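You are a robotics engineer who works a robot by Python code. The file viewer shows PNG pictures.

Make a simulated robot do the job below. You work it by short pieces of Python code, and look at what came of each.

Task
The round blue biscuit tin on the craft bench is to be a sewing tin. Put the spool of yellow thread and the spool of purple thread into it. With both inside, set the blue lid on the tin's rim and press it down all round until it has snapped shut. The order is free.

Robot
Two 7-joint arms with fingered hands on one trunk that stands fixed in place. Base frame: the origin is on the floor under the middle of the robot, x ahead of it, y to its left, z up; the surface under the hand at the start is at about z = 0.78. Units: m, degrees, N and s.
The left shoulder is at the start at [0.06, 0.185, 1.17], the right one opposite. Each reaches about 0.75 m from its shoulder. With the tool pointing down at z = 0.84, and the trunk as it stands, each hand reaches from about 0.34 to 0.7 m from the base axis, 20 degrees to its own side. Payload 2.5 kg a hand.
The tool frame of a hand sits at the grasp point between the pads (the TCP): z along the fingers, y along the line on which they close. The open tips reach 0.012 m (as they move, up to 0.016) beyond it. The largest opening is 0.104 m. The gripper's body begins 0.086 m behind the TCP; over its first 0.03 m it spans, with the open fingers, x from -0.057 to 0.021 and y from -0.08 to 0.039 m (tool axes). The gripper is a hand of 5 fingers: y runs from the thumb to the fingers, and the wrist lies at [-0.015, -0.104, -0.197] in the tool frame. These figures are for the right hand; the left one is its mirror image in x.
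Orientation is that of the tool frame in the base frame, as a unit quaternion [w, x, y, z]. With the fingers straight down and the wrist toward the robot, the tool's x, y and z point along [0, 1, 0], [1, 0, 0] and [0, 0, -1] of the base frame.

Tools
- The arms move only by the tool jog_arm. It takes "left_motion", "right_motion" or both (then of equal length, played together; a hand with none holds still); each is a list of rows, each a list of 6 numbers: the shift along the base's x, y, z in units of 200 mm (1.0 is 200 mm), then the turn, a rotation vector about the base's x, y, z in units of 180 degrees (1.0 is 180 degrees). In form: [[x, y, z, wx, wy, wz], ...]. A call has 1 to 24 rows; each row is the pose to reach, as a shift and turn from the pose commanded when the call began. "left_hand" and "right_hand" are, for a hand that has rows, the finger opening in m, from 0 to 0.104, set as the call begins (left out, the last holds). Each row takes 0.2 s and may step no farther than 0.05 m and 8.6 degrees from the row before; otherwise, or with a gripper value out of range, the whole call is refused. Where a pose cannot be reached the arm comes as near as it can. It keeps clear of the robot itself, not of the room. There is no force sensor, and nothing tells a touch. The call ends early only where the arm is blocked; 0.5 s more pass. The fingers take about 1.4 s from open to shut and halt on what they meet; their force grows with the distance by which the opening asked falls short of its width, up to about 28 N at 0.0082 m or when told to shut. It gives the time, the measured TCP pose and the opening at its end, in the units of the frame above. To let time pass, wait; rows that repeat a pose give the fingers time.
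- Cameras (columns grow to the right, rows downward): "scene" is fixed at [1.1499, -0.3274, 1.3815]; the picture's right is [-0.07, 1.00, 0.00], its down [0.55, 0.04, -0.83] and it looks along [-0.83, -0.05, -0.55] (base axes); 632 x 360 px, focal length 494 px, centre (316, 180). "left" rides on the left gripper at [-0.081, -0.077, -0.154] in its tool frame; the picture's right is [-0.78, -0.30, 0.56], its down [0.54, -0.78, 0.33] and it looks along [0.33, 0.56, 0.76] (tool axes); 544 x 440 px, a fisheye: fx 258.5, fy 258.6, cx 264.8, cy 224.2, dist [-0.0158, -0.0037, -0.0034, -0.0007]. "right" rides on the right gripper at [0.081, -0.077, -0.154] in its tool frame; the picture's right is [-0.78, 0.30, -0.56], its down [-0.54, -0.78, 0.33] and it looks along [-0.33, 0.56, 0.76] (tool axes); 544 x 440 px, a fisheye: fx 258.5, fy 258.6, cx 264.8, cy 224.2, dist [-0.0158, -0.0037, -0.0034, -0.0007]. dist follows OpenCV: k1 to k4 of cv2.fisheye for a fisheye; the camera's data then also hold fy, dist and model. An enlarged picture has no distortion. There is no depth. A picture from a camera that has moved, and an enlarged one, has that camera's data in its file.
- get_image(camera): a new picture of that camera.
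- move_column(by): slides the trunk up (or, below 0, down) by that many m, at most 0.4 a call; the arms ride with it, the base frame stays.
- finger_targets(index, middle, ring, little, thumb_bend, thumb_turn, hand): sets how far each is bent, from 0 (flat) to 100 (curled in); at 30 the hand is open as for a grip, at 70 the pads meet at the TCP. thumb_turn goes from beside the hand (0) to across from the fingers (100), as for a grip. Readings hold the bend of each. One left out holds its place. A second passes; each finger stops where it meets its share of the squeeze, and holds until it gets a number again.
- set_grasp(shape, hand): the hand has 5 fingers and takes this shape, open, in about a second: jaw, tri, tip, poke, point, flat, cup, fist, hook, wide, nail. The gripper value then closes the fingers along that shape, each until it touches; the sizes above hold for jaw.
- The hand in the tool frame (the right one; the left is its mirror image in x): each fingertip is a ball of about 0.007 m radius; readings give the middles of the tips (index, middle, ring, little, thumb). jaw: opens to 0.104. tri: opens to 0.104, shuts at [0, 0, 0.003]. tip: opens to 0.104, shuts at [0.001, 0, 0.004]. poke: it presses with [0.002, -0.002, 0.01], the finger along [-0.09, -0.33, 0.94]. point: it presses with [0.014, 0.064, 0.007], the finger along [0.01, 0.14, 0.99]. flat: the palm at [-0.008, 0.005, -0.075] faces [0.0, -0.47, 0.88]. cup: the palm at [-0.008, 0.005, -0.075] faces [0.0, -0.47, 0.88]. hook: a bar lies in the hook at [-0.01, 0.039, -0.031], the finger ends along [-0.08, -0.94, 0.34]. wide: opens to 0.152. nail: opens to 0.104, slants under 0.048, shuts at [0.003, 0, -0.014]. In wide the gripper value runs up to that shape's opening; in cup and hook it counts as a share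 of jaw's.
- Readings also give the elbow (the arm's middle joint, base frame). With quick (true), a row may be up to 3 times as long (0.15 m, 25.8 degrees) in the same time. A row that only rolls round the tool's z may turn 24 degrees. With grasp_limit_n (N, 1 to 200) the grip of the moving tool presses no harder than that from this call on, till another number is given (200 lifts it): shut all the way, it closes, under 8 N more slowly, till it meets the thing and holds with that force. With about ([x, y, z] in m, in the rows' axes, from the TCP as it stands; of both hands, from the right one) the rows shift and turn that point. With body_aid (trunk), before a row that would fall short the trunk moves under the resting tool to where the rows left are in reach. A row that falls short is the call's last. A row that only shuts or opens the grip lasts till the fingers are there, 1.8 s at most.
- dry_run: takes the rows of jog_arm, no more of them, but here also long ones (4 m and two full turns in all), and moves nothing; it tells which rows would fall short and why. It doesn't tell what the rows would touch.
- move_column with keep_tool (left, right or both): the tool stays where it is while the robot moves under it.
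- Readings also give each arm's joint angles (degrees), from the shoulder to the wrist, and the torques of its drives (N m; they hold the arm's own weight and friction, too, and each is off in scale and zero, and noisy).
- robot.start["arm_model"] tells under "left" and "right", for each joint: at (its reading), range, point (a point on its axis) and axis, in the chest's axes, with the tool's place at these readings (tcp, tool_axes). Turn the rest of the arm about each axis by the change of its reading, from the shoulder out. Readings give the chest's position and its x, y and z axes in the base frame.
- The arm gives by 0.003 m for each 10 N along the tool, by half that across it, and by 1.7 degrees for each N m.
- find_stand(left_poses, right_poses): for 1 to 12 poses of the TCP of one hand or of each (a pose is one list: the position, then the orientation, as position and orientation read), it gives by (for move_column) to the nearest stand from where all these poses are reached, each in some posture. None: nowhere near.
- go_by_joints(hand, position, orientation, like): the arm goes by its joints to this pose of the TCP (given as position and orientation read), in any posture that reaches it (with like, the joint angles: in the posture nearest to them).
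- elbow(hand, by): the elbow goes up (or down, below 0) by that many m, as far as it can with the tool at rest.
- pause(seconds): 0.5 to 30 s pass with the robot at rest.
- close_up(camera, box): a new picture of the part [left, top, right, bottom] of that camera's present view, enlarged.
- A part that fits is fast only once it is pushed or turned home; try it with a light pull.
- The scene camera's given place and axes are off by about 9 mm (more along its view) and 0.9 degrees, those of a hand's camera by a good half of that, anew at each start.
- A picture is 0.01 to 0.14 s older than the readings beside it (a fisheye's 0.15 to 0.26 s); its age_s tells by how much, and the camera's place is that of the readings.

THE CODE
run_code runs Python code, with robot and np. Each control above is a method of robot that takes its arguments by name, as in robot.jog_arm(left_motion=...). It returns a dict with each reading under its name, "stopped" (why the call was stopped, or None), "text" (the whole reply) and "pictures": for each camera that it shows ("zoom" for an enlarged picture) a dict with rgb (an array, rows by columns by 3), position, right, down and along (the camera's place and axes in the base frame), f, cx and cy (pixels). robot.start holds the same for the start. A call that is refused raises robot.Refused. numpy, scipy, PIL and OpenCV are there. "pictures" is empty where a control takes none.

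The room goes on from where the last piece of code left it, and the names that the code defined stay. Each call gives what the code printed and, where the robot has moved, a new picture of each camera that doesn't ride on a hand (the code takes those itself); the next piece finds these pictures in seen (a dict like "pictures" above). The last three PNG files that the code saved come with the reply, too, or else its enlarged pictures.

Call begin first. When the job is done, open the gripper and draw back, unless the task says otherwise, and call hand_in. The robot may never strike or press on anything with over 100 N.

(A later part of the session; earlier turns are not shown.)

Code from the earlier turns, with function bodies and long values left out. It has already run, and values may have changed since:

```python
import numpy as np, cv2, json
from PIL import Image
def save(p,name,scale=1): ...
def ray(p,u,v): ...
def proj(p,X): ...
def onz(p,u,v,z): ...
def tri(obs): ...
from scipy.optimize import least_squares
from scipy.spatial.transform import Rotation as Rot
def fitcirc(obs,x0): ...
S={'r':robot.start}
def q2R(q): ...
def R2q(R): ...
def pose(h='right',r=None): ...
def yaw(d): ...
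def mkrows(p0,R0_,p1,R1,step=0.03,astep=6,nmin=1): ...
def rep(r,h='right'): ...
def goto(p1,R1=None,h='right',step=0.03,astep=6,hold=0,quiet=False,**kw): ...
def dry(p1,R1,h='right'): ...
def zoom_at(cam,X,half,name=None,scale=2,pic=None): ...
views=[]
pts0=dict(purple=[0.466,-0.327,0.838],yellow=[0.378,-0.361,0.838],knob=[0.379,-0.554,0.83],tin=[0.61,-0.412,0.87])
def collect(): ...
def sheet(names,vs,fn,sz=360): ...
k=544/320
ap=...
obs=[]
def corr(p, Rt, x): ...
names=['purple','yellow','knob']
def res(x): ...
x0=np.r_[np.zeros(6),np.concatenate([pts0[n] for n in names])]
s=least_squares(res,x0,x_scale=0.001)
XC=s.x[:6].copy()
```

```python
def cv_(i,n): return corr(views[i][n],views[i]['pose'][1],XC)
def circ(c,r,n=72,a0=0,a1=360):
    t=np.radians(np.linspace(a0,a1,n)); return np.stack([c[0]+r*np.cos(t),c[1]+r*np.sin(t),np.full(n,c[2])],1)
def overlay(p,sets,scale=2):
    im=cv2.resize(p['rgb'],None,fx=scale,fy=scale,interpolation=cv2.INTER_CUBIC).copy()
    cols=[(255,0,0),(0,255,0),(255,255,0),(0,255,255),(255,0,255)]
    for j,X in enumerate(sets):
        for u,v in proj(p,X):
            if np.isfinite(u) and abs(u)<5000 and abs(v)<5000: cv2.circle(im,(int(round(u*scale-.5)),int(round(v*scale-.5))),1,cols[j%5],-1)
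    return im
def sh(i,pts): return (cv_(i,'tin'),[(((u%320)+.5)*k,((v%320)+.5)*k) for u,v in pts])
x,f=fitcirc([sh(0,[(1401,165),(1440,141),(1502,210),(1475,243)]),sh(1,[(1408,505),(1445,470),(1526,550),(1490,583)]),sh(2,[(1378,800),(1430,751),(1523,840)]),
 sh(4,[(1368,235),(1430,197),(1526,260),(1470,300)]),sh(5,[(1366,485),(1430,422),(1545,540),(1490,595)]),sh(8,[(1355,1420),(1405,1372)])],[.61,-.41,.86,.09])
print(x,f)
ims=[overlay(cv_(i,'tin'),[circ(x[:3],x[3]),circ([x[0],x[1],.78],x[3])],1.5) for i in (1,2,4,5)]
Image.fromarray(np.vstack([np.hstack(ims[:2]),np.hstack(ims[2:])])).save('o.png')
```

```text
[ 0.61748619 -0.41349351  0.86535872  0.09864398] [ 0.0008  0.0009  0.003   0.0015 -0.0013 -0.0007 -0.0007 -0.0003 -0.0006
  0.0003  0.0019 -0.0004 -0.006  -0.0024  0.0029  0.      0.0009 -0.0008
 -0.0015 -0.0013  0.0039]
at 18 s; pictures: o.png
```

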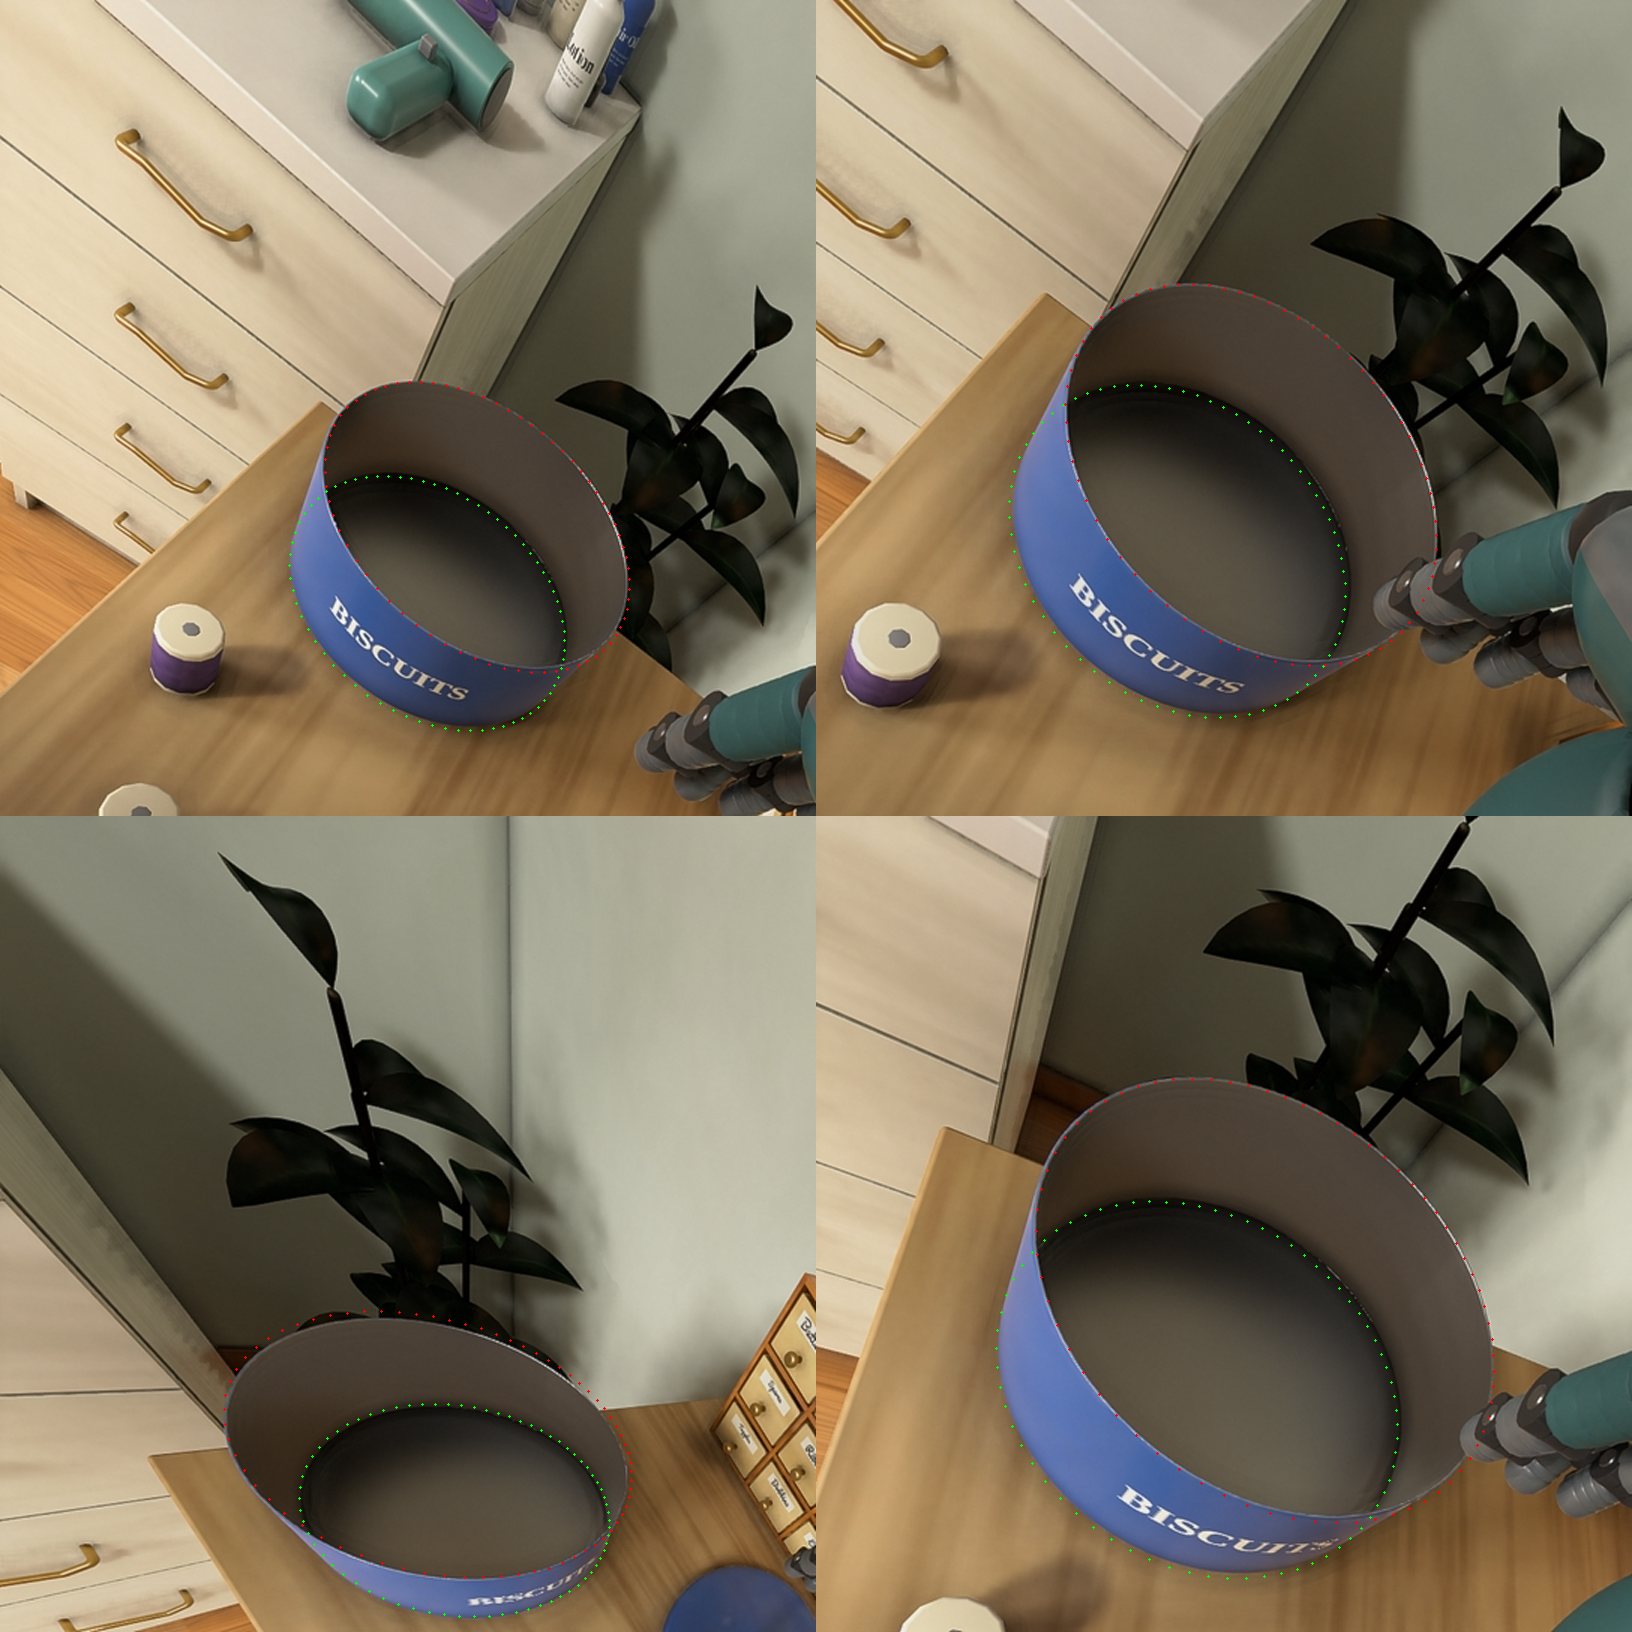

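```python
TIN=np.array([0.617,-0.413,0.866]); TR=0.098
PUR=np.array([0.4684,-0.3253,0.8226]); YEL=np.array([0.3779,-0.3612,0.8226]); KNOB=np.array([0.380,-0.5611,0.811])
tin_sc0=robot.close_up(camera='scene',box=[170,210,420,355])['pictures']['zoom']
cloth_sc0=robot.close_up(camera='scene',box=[240,100,390,185])['pictures']['zoom']
dry([0.468,-0.325,0.805],yaw(60))
def at(X,Rg,off): return np.array(X)-Rg.apply(off)
Rg=yaw(0); Py=at([YEL[0],YEL[1],0.805],Rg,[-0.002,0,0])
goto(Py+[0,0,0.06],Rg,right_hand=0.065,hold=2)
print(S['r']['right_fingertips'])
def cam(X,half,name=None,h='right',scale=2):
    p=robot.get_image(camera=h)['pictures'][h]
    z=zoom_at(h,X,half,pic=p)
    if h=='right': z=corr(z,pose('right')[1],XC)
    if name: save(z,name,scale)
    return z
def tips(h='right'):
    p,Rr=pose(h); return p+Rr.apply(np.array(S['r'][h+'_fingertips']))
zz=cam(YEL+[0,0,.02],90)
Image.fromarray(overlay(zz,[tips(),circ(YEL,.015,24)],2)).save('h.png')
zs=zoom_at('scene',YEL+[0,0,.06],110,'sc.png')
```

```text
every row is in reach
right fingertips at the last pose, as now bent (base frame): [[0.491, -0.271, 0.803], [0.506, -0.278, 0.802], [0.521, -0.287, 0.806], [0.533, -0.296, 0.825], [0.438, -0.375, 0.804]]
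t 20.2 stop None right p [ 0.3782 -0.3575  0.8667] rv [ 0.2 -0.1  0.3] gap 0.0663 J [39.2, 96.6, -66.7, 119.9, 50.8, -33.1, 47.0] T [4.59, 6.62, 4.51, 0.15, -0.17, 0.47, -0.02] elb [0.0594, -0.4527, 1.1786]
[[0.006, 0.0397, 0.004], [-0.0112, 0.0401, 0.0039], [-0.0267, 0.04, 0.0007], [-0.0433, 0.042, -0.0127], [0.0005, -0.0401, 0.0025]]
at 20 s; pictures: scene, h.png, sc.png
```

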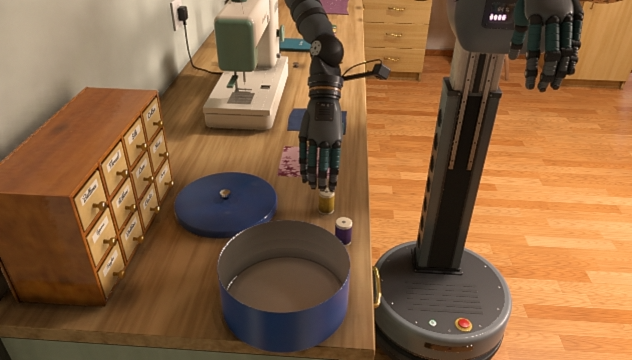

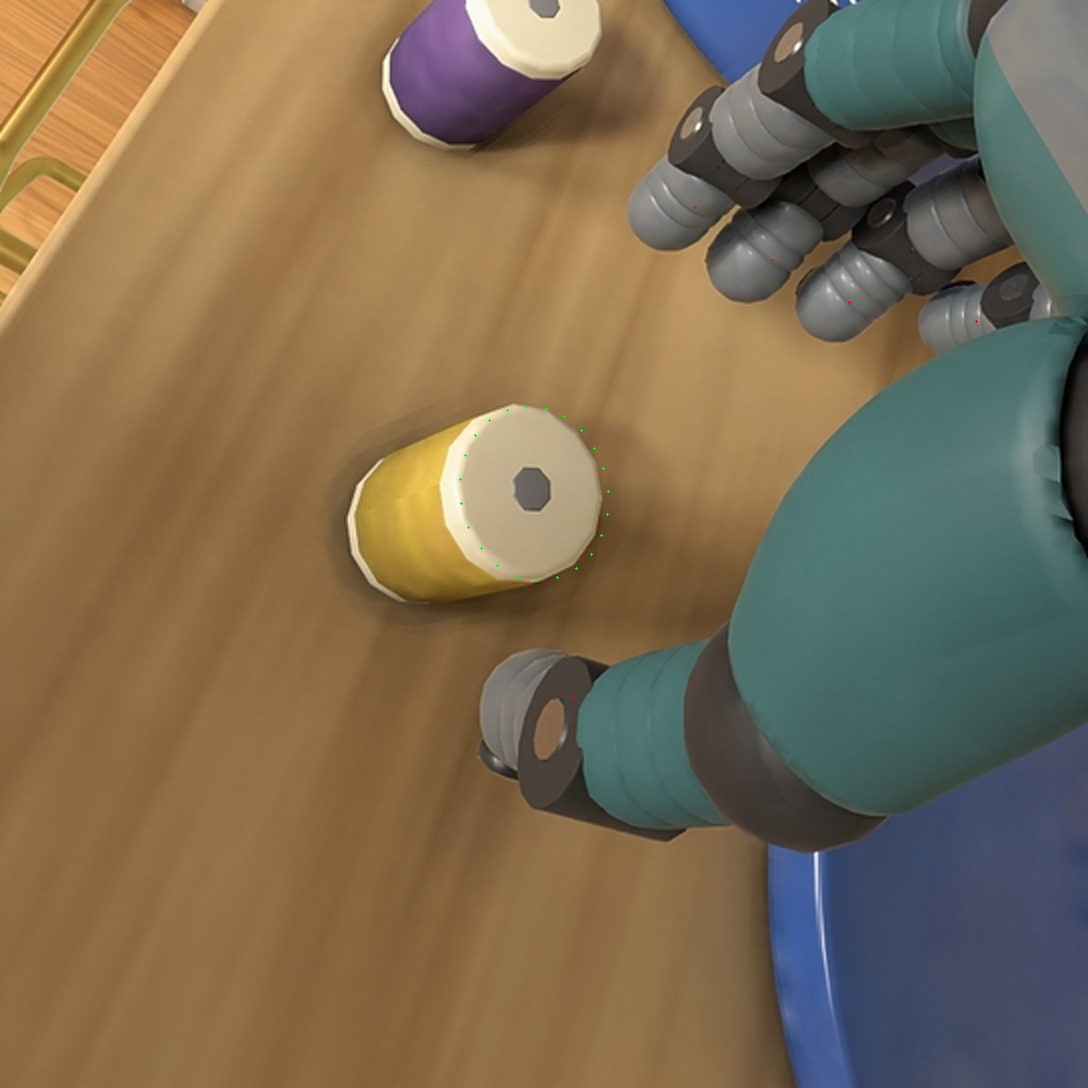

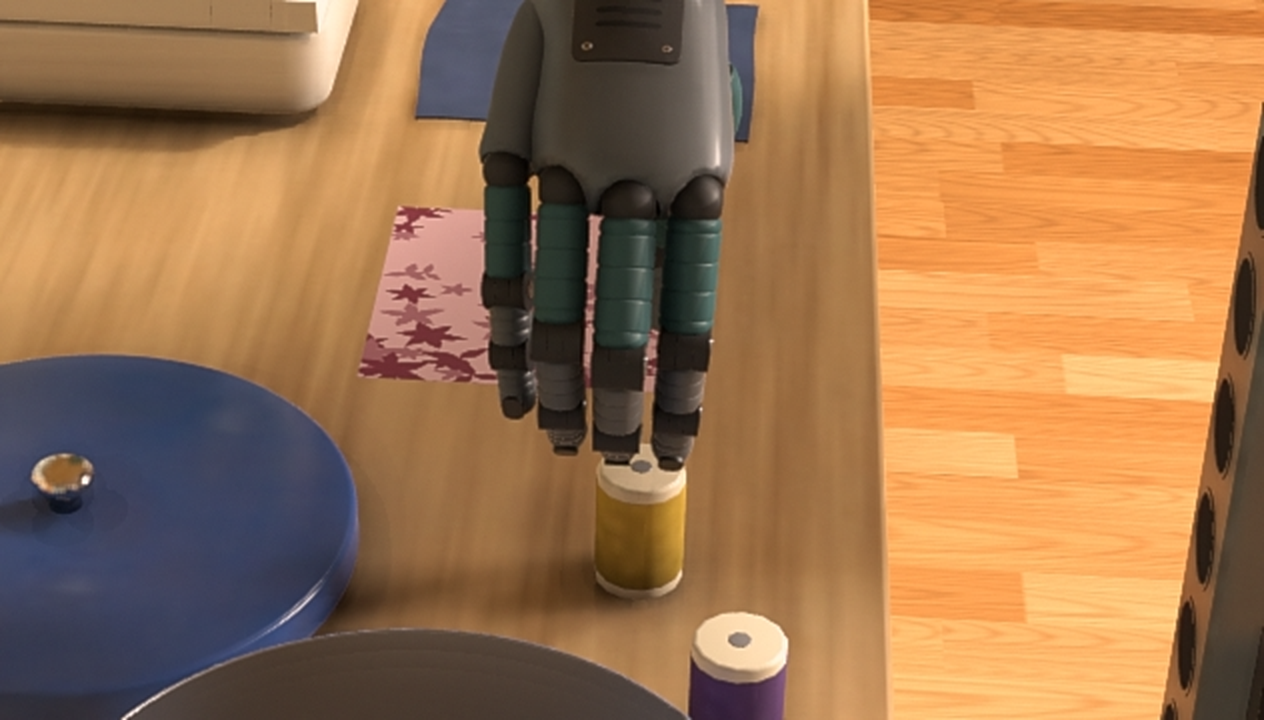

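```python
S['r']=robot.pause(seconds=0.5); rep(S['r'])
goto(Py,Rg,step=0.015,hold=1)
def grip(w,lim=None,h='right',n=1):
    kw={h+'_motion':[[0]*6]*n,h+'_hand':w}
    if lim: kw['grasp_limit_n']=lim
    r=robot.jog_arm(**kw); S['r']=r; rep(r,h); print(r[h+'_fingertips'],r[h+'_bend']); return r
zz=cam(YEL,90,'h0.png',scale=1.5)
grip(0.0,8)
S['r']=robot.pause(seconds=1.0); rep(S['r']); print(S['r']['right_fingertips'])
zz=cam(YEL,90)
Image.fromarray(overlay(zz,[tips(),circ(YEL,.015,24)],1.5)).save('h.png')
zs=zoom_at('scene',YEL+[0,0,.02],80,'sc.png')
```

```text
t 20.7 stop None right p [ 0.3784 -0.3578  0.8671] rv [ 0.1 -0.1  0.3] gap 0.0663 J [39.2, 96.7, -66.7, 119.9, 50.9, -33.2, 46.8] T [4.42, 6.43, 4.3, 0.07, -0.24, 0.5, 0.0] elb [0.0594, -0.4527, 1.1786]
t 22.2 stop None right p [ 0.377  -0.3594  0.8031] rv [-0.2  0.  -0.1] gap 0.0663 J [34.3, 89.1, -72.0, 112.7, 33.7, -28.1, 59.1] T [4.13, 6.97, 4.08, 0.86, -0.24, 0.37, 0.04] elb [0.0776, -0.456, 1.1503]
t 24.5 stop None right p [ 0.377  -0.3597  0.8032] rv [-0.2  0.  -0.2] gap 0.022 J [34.3, 89.1, -72.0, 112.7, 33.7, -28.1, 59.0] T [4.3, 6.41, 4.04, 0.61, -0.26, 0.36, 0.01] elb [0.0776, -0.456, 1.1503]
[[0.006, 0.0167, 0.0036], [-0.0112, 0.0188, 0.0039], [-0.0269, 0.0123, 0.0003], [-0.0431, 0.0149, -0.0118], [-0.0008, -0.0204, 0.0027]] [62.0, 61.0, 66.0, 66.0, 61.0, 100.0]
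t 25.5 stop None right p [ 0.3771 -0.3596  0.8032] rv [-0.2  0.  -0.1] gap 0.0218 J [34.3, 89.1, -72.0, 112.7, 33.7, -28.1, 59.0] T [4.49, 6.47, 4.15, 0.55, -0.27, 0.37, 0.03] elb [0.0776, -0.456, 1.1503]
[[0.006, 0.0167, 0.0036], [-0.0112, 0.0188, 0.0039], [-0.0269, 0.0123, 0.0003], [-0.0431, 0.0149, -0.0118], [0.0013, -0.0198, 0.0029]]
at 25 s; pictures: scene, h0.png, h.png, sc.png
```

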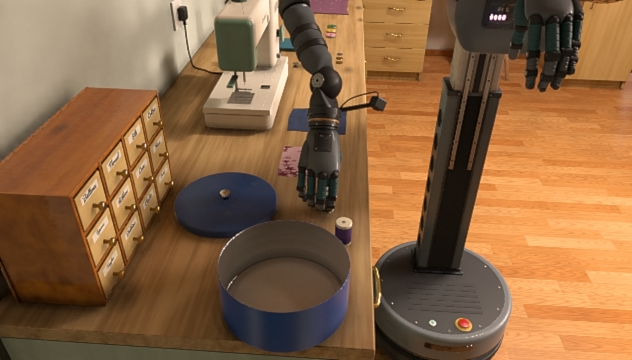

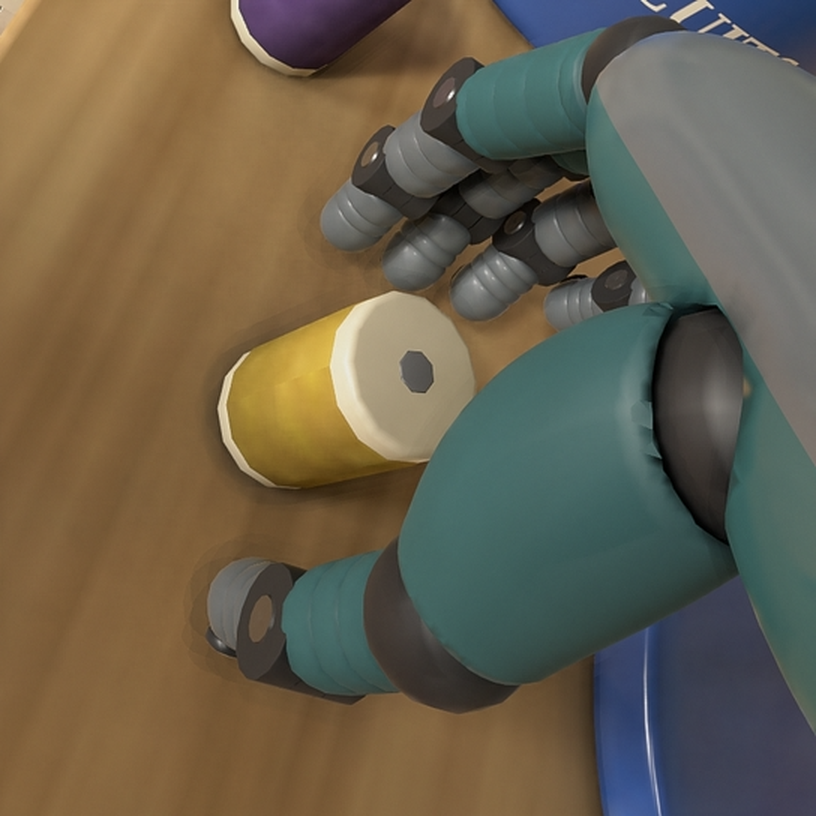

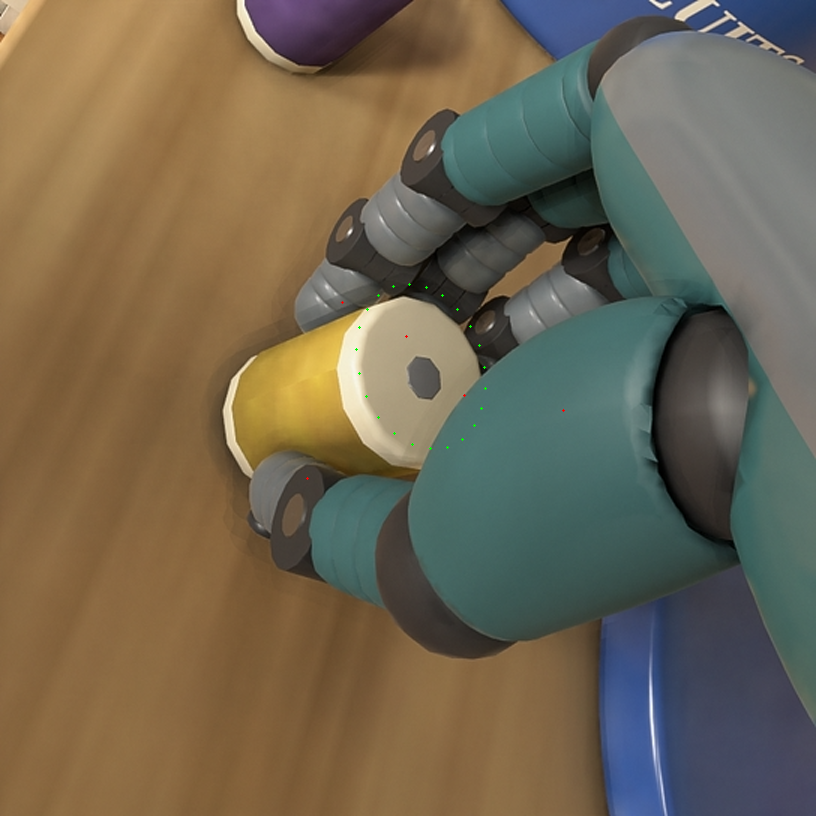

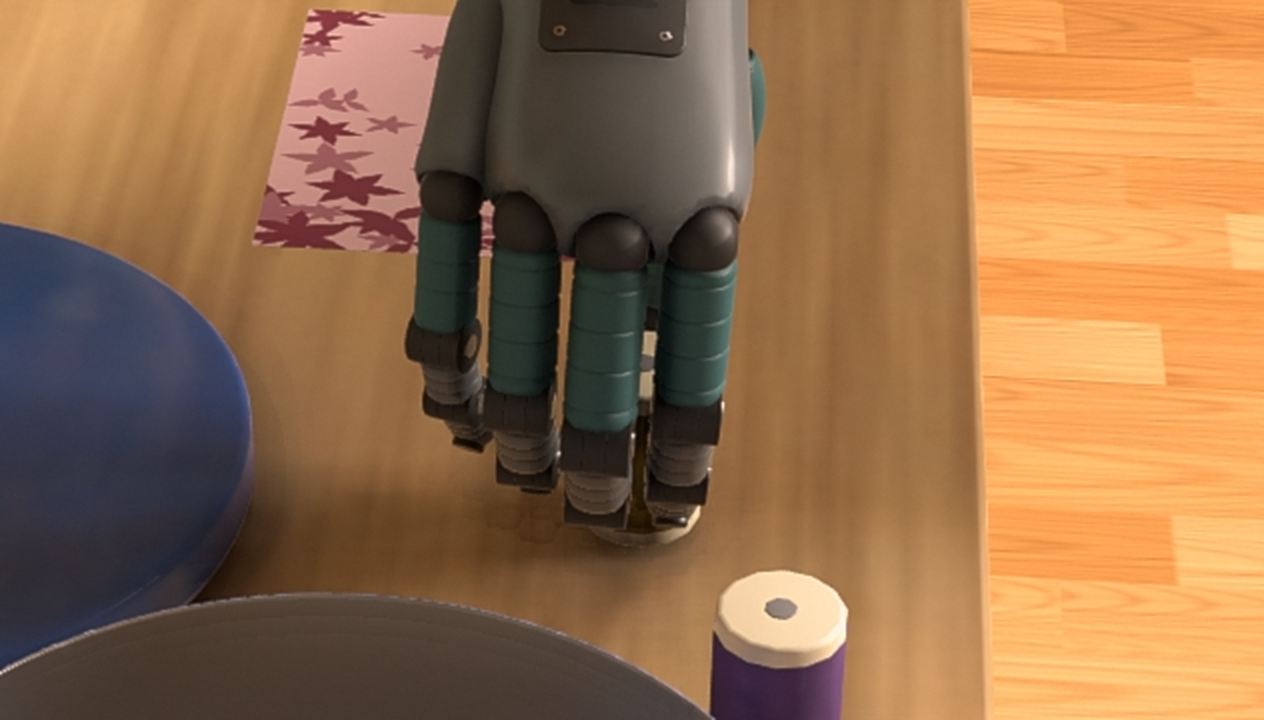

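```python
goto([0.377,-0.3596,0.84],Rg,step=0.012)
goto([0.38,-0.37,0.93],Rg,step=0.03)
PY2=np.array([TIN[0]-0.012,TIN[1]+0.036,0.806])
goto([PY2[0],PY2[1],0.93],Rg,step=0.03,hold=1)
goto([PY2[0],PY2[1],0.885],Rg,step=0.02,hold=1)
zz=cam([0.61,-0.40,0.85],130,'h.png',scale=1.5)
zs=zoom_at('scene',TIN+[0,0,.02],130,'sc.png')
```

```text
t 26.6 stop None right p [ 0.377  -0.3602  0.8402] rv [-0.3  0.  -0.2] gap 0.0218 J [36.7, 93.9, -68.7, 117.4, 43.5, -31.2, 52.2] T [4.61, 6.22, 4.31, 0.19, -0.19, 0.4, -0.05] elb [0.0674, -0.4559, 1.1687]
t 28.0 stop None right p [ 0.3808 -0.369   0.9301] rv [0.3 0.2 0.3] gap 0.023 J [41.5, 102.9, -57.1, 121.0, 71.3, -38.7, 32.3] T [3.34, 5.59, 4.37, -0.69, -0.28, 0.68, 0.05] elb [0.039, -0.4516, 1.2057]
t 30.9 stop None right p [ 0.6045 -0.3763  0.9312] rv [ 0.1 -0.1 -0.2] gap 0.0231 J [67.2, 48.5, -51.7, 56.4, 65.1, -61.0, 1.4] T [10.37, 2.82, 3.92, 1.89, 0.1, 0.74, 0.02] elb [0.2407, -0.3784, 1.1005]
t 31.9 stop None right p [ 0.6028 -0.3787  0.8843] rv [-0.2  0.2 -0.2] gap 0.0231 J [62.2, 46.6, -51.6, 53.1, 64.6, -54.9, -0.3] T [10.41, 2.91, 3.74, 1.84, 0.02, 0.79, 0.06] elb [0.2418, -0.37, 1.0814]
at 32 s; pictures: scene, h.png, sc.png
```

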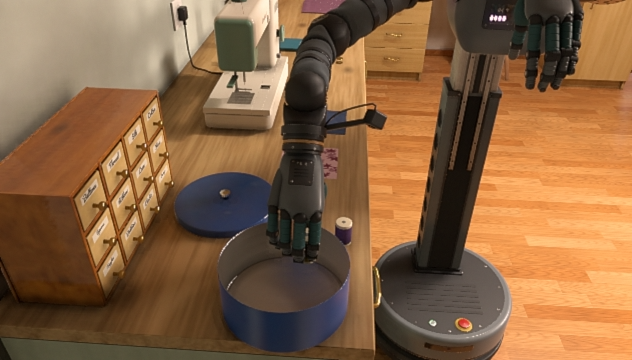

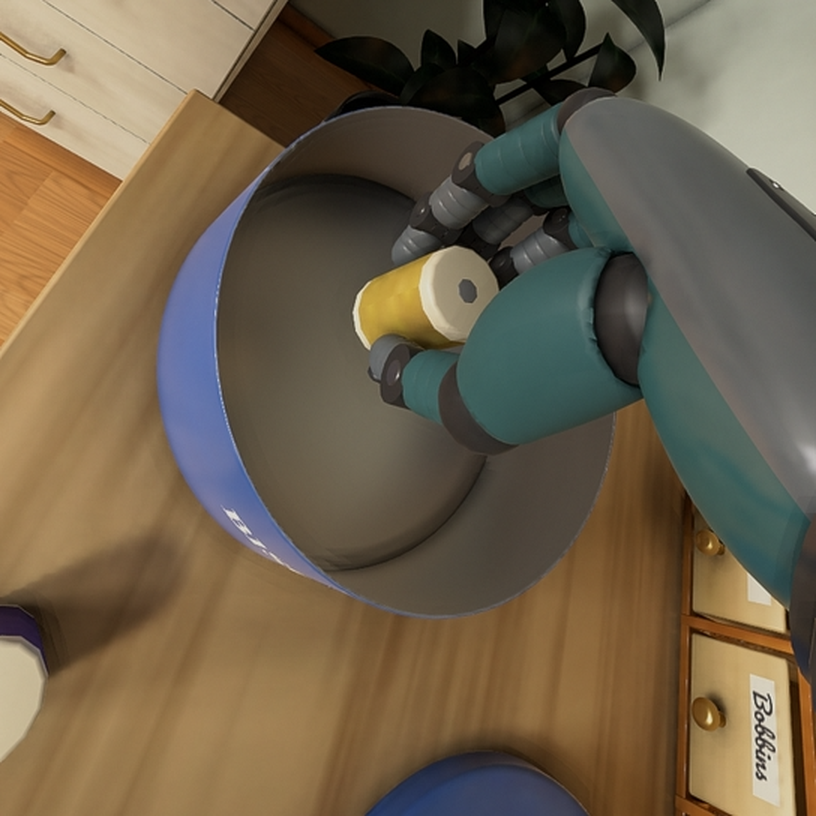

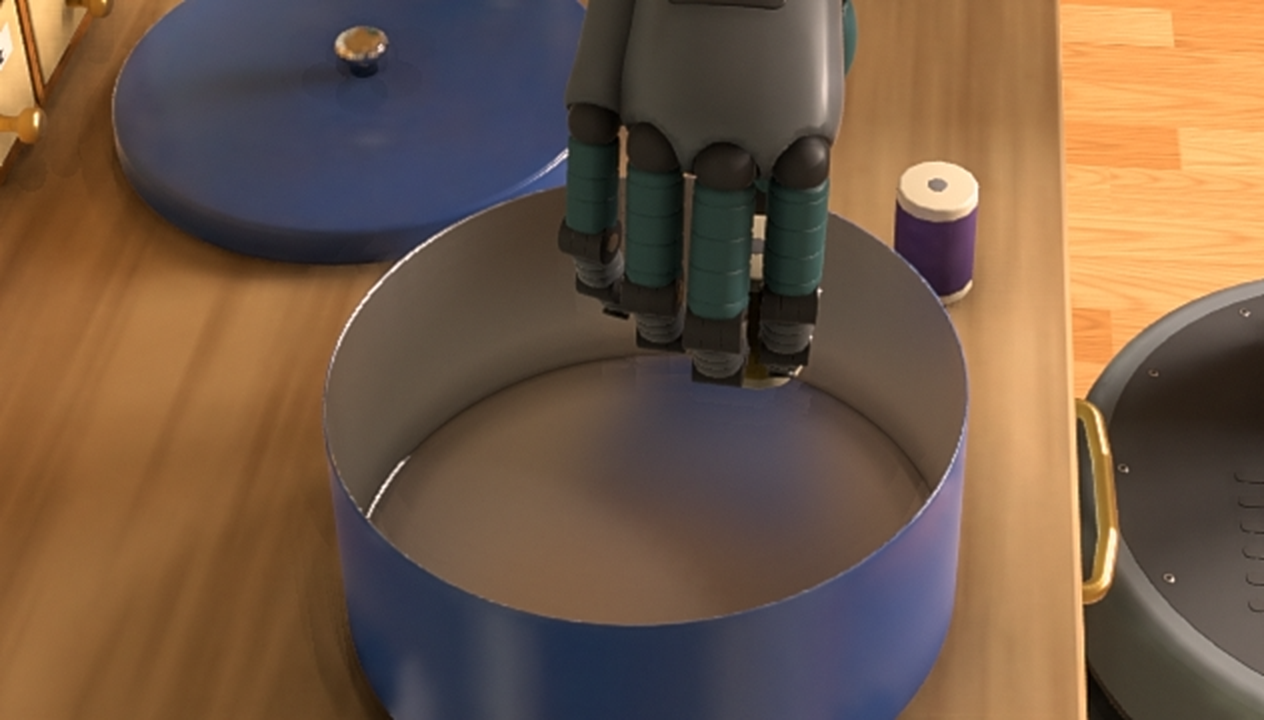

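```python
goto([PY2[0],PY2[1],0.812],Rg,step=0.015,hold=1)
p,Rr=pose()
zz=cam(p,70)
Image.fromarray(overlay(zz,[circ(p+[-0.001,-0.002,0.0195],.0145,24),circ(p+[-0.001,-0.002,-0.024],.0145,24)],1.5)).save('h.png')
zs=zoom_at('scene',TIN+[0,0,.0],130,'sc.png')
```

```text
t 33.6 stop None right p [ 0.607 -0.378  0.811] rv [-0.1 -0.2  0. ] gap 0.0234 J [57.1, 39.7, -50.2, 40.2, 66.3, -44.5, -8.6] T [11.43, 2.95, 2.87, 1.97, 0.09, 0.67, 0.05] elb [0.2522, -0.3479, 1.0557]
at 34 s; pictures: scene, h.png, sc.png
```

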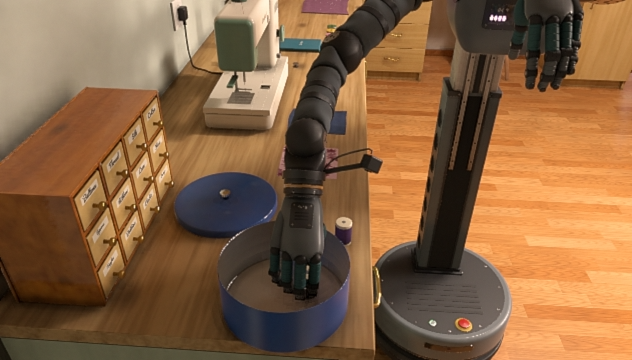

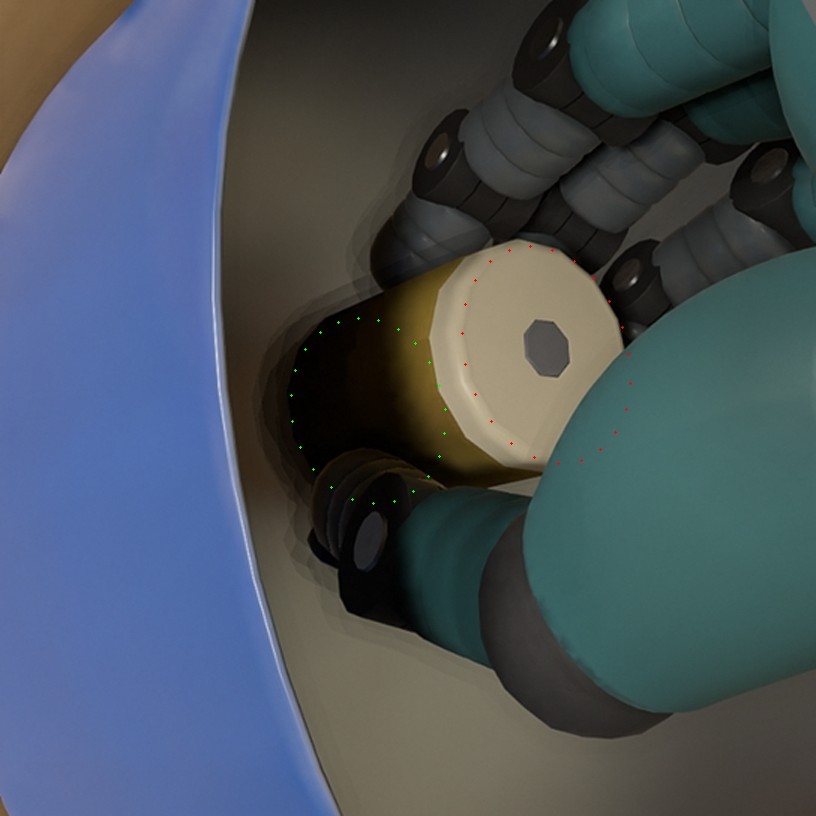

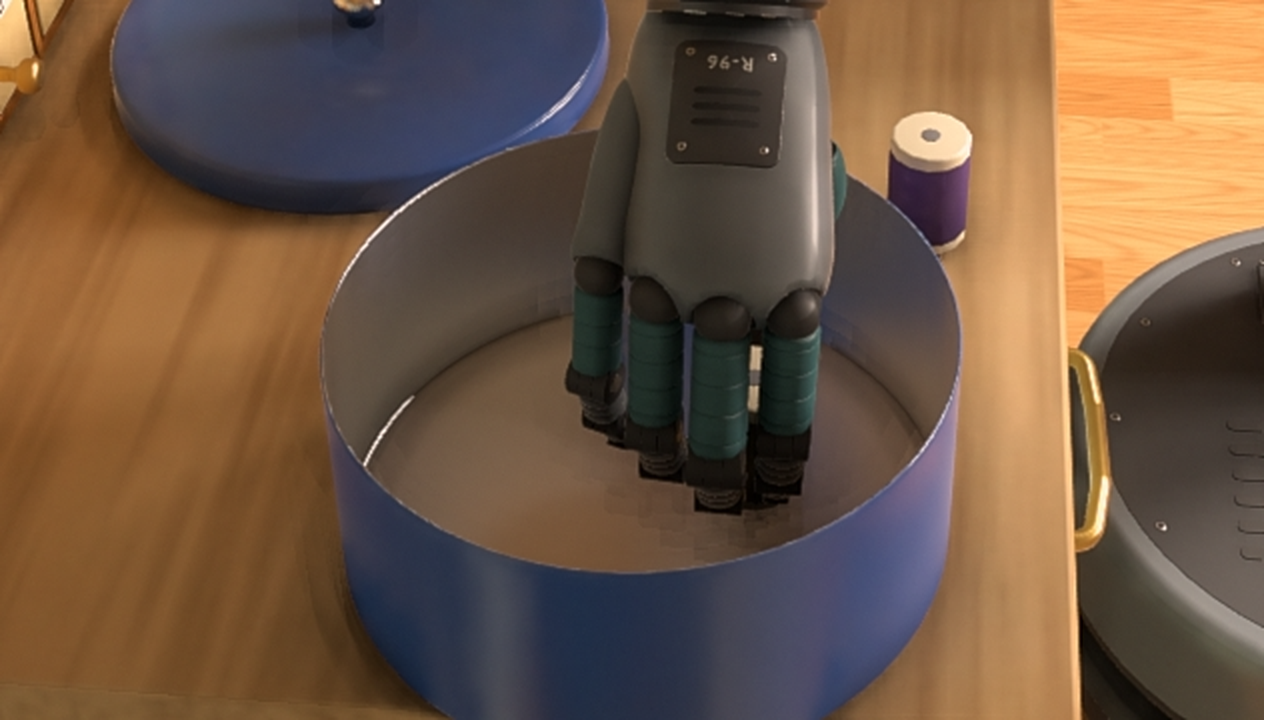

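```python
def rel(d,h='right',n=1,rv=(0,0,0),hold=0,quiet=False,**kw):
    rows=[[float(x) for x in np.r_[np.array(d)/0.2*i/n,np.array(rv)/180*i/n]] for i in range(1,n+1)]
    rows+=[rows[-1]]*hold
    r=robot.jog_arm(**{h+'_motion':rows},**kw); S['r']=r
    if not quiet: rep(r,h)
    return r
rel([0,0,-0.0065],n=3,hold=1)
grip(0.04); grip(0.056)
zz=cam(pose()[0],70,'h0.png',scale=1.2)
rel([0,0,0.04],n=4)
rel([0,0,0.09],n=4)
zs=zoom_at('scene',TIN+[0,0,.0],130,'sc.png')
```

```text
t 34.7 stop None right p [ 0.6081 -0.3759  0.8055] rv [ 0.  -0.5  0. ] gap 0.0237 J [56.9, 39.0, -49.9, 38.9, 66.6, -43.6, -9.6] T [9.68, 2.7, 2.2, 1.14, 0.05, 0.42, -0.05] elb [0.2499, -0.3423, 1.0565]
t 36.1 stop None right p [ 0.6062 -0.3774  0.8045] rv [-0.2 -0.3  0. ] gap 0.0404 J [56.8, 38.9, -50.0, 38.8, 66.6, -43.6, -9.6] T [11.02, 3.75, 2.67, 1.93, 0.1, 0.73, 0.03] elb [0.2499, -0.3423, 1.0565]
[[0.0062, 0.0275, 0.0036], [-0.0111, 0.0269, 0.0039], [-0.027, 0.0282, -0.0001], [-0.0429, 0.0291, -0.0124], [-0.0003, -0.0278, 0.0036]] [55.0, 55.0, 54.0, 55.0, 55.0, 100.0]
t 36.9 stop None right p [ 0.6063 -0.3775  0.8046] rv [-0.2 -0.3  0. ] gap 0.0553 J [56.8, 38.9, -50.0, 38.8, 66.6, -43.6, -9.6] T [10.9, 3.25, 2.64, 1.9, 0.12, 0.72, 0.02] elb [0.2499, -0.3423, 1.0565]
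[[0.0066, 0.0347, 0.0044], [-0.0117, 0.0347, 0.0045], [-0.0262, 0.0363, -0.0001], [-0.0416, 0.0381, -0.0117], [0.0, -0.0354, 0.0027]] [49.0, 49.0, 48.0, 48.0, 49.0, 100.0]
t 38.1 stop None right p [ 0.6061 -0.3768  0.8436] rv [-0.2 -0.3 -0.1] gap 0.0554 J [58.5, 43.2, -49.9, 47.5, 64.2, -49.4, -3.8] T [10.97, 3.77, 3.26, 2.01, 0.03, 0.65, 0.06] elb [0.2427, -0.3589, 1.0655]
t 39.2 stop None right p [ 0.6057 -0.3771  0.9355] rv [-0.2 -0.3 -0.1] gap 0.0554 J [67.1, 47.9, -50.6, 56.1, 64.1, -61.4, 1.1] T [10.39, 2.09, 3.57, 2.1, -0.05, 0.66, 0.06] elb [0.2426, -0.3757, 1.1044]
at 39 s; pictures: scene, h0.png, sc.png
```

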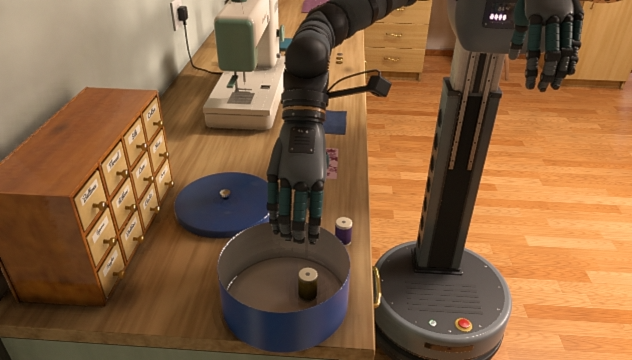

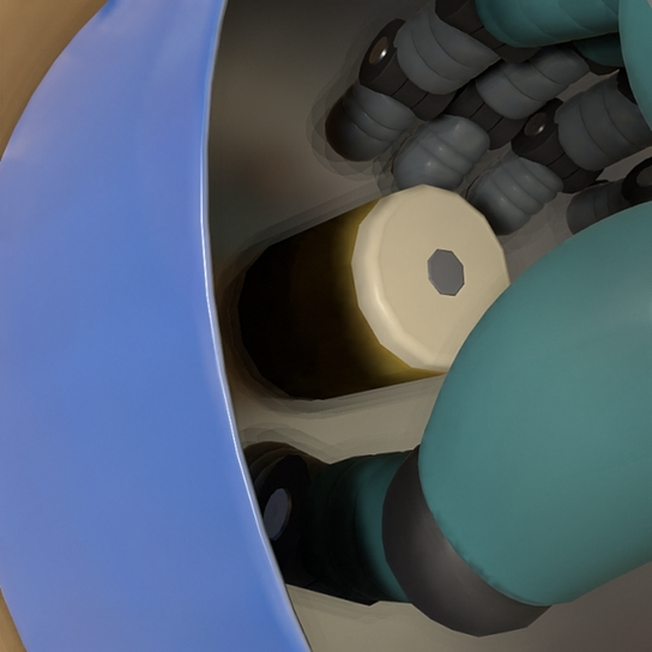

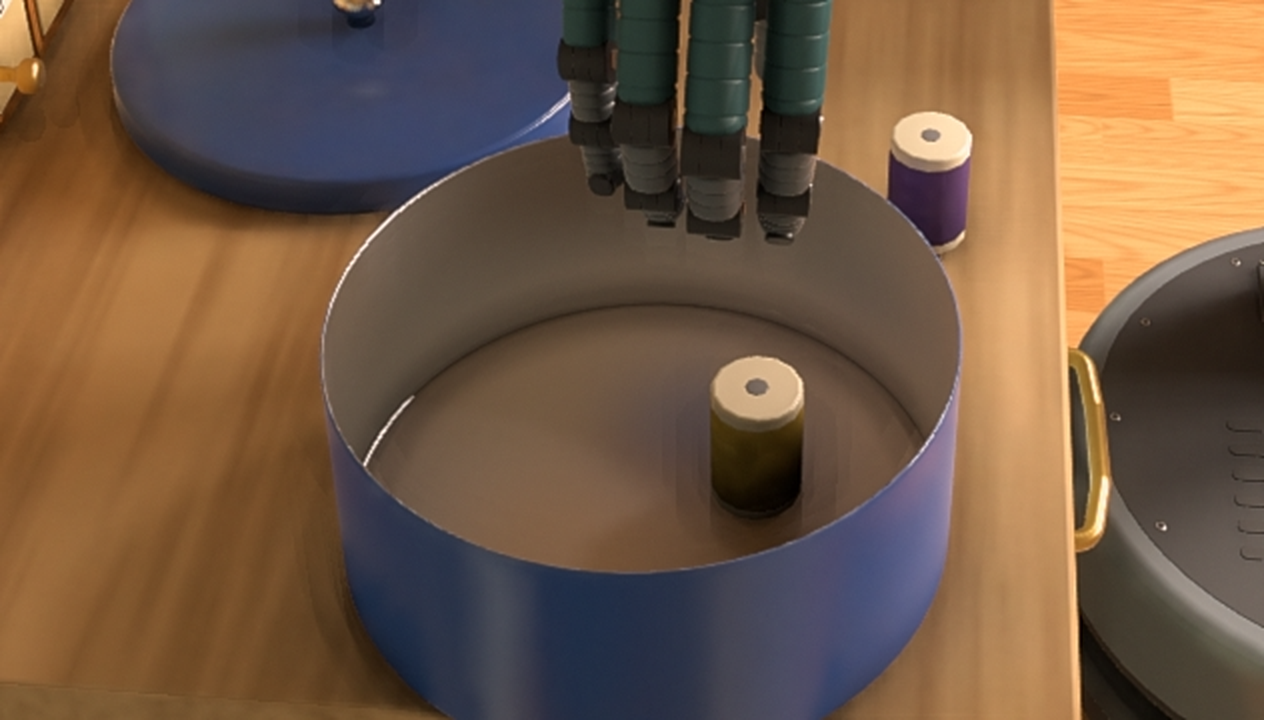

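```python
tv=[]
def tinview():
    S['r']=robot.pause(seconds=0.5)
    p=robot.get_image(camera='right')['pictures']['right']
    z=zoom_at('right',TIN,125,pic=p); tv.append(dict(z=z,pose=pose())); return z
tinview()
ysc=zoom_at('scene',[0.605,-0.378,0.823],53)
goto([0.56,-0.42,0.94],yaw(0)); tinview()
goto([0.56,-0.47,0.95],yaw(-20)); tinview()
Rp=yaw(60); Pp=at([PUR[0],PUR[1],0.805],Rp,[-0.002,0,0])
goto(Pp+[0,0,0.13],Rp,right_hand=0.06)
goto(Pp+[0,0,0.05],Rp,step=0.02,hold=1)
zz=cam(PUR+[0,0,.02],110)
Image.fromarray(overlay(zz,[tips(),circ(PUR,.015,24),circ(TIN,TR)],1.5)).save('h.png')
zs=zoom_at('scene',PUR+[0,0,.04],110,'sc.png')
Image.fromarray(np.hstack([overlay(corr(t['z'],t['pose'][1],XC),[circ(TIN,TR)],1) for t in tv])).save('tv.png')
```

```text
t 40.8 stop None right p [ 0.5594 -0.4194  0.9398] rv [ 0.2 -0.1  0.3] gap 0.0554 J [61.1, 59.0, -46.9, 64.9, 70.3, -62.2, -1.8] T [9.03, 3.88, 3.86, 1.59, 0.06, 0.78, 0.07] elb [0.1972, -0.4085, 1.1036]
t 42.5 stop None right p [ 0.5614 -0.4703  0.9499] rv [  0.    0.5 -20. ] gap 0.0554 J [64.3, 58.6, -48.0, 60.9, 58.3, -64.6, 16.8] T [9.25, 3.94, 3.83, 1.85, -0.18, 0.64, 0.06] elb [0.2042, -0.4083, 1.1106]
t 46.3 stop None right p [ 0.4676 -0.3242  0.936 ] rv [ 0.3 -0.4 59.7] gap 0.0591 J [52.3, 65.1, -42.2, 78.1, 102.9, -76.9, -56.0] T [8.47, 4.01, 4.42, 0.84, 0.6, 0.36, 0.07] elb [0.1691, -0.4232, 1.1015]
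t 48.4 stop None right p [ 0.4659 -0.3257  0.8543] rv [ 0.   0.  59.7] gap 0.0591 J [44.1, 61.9, -45.3, 72.5, 103.2, -67.4, -64.4] T [8.38, 4.71, 4.48, 1.07, 0.7, 0.24, 0.0] elb [0.1663, -0.4182, 1.0787]
at 48 s; pictures: scene, h.png, sc.png, tv.png
```

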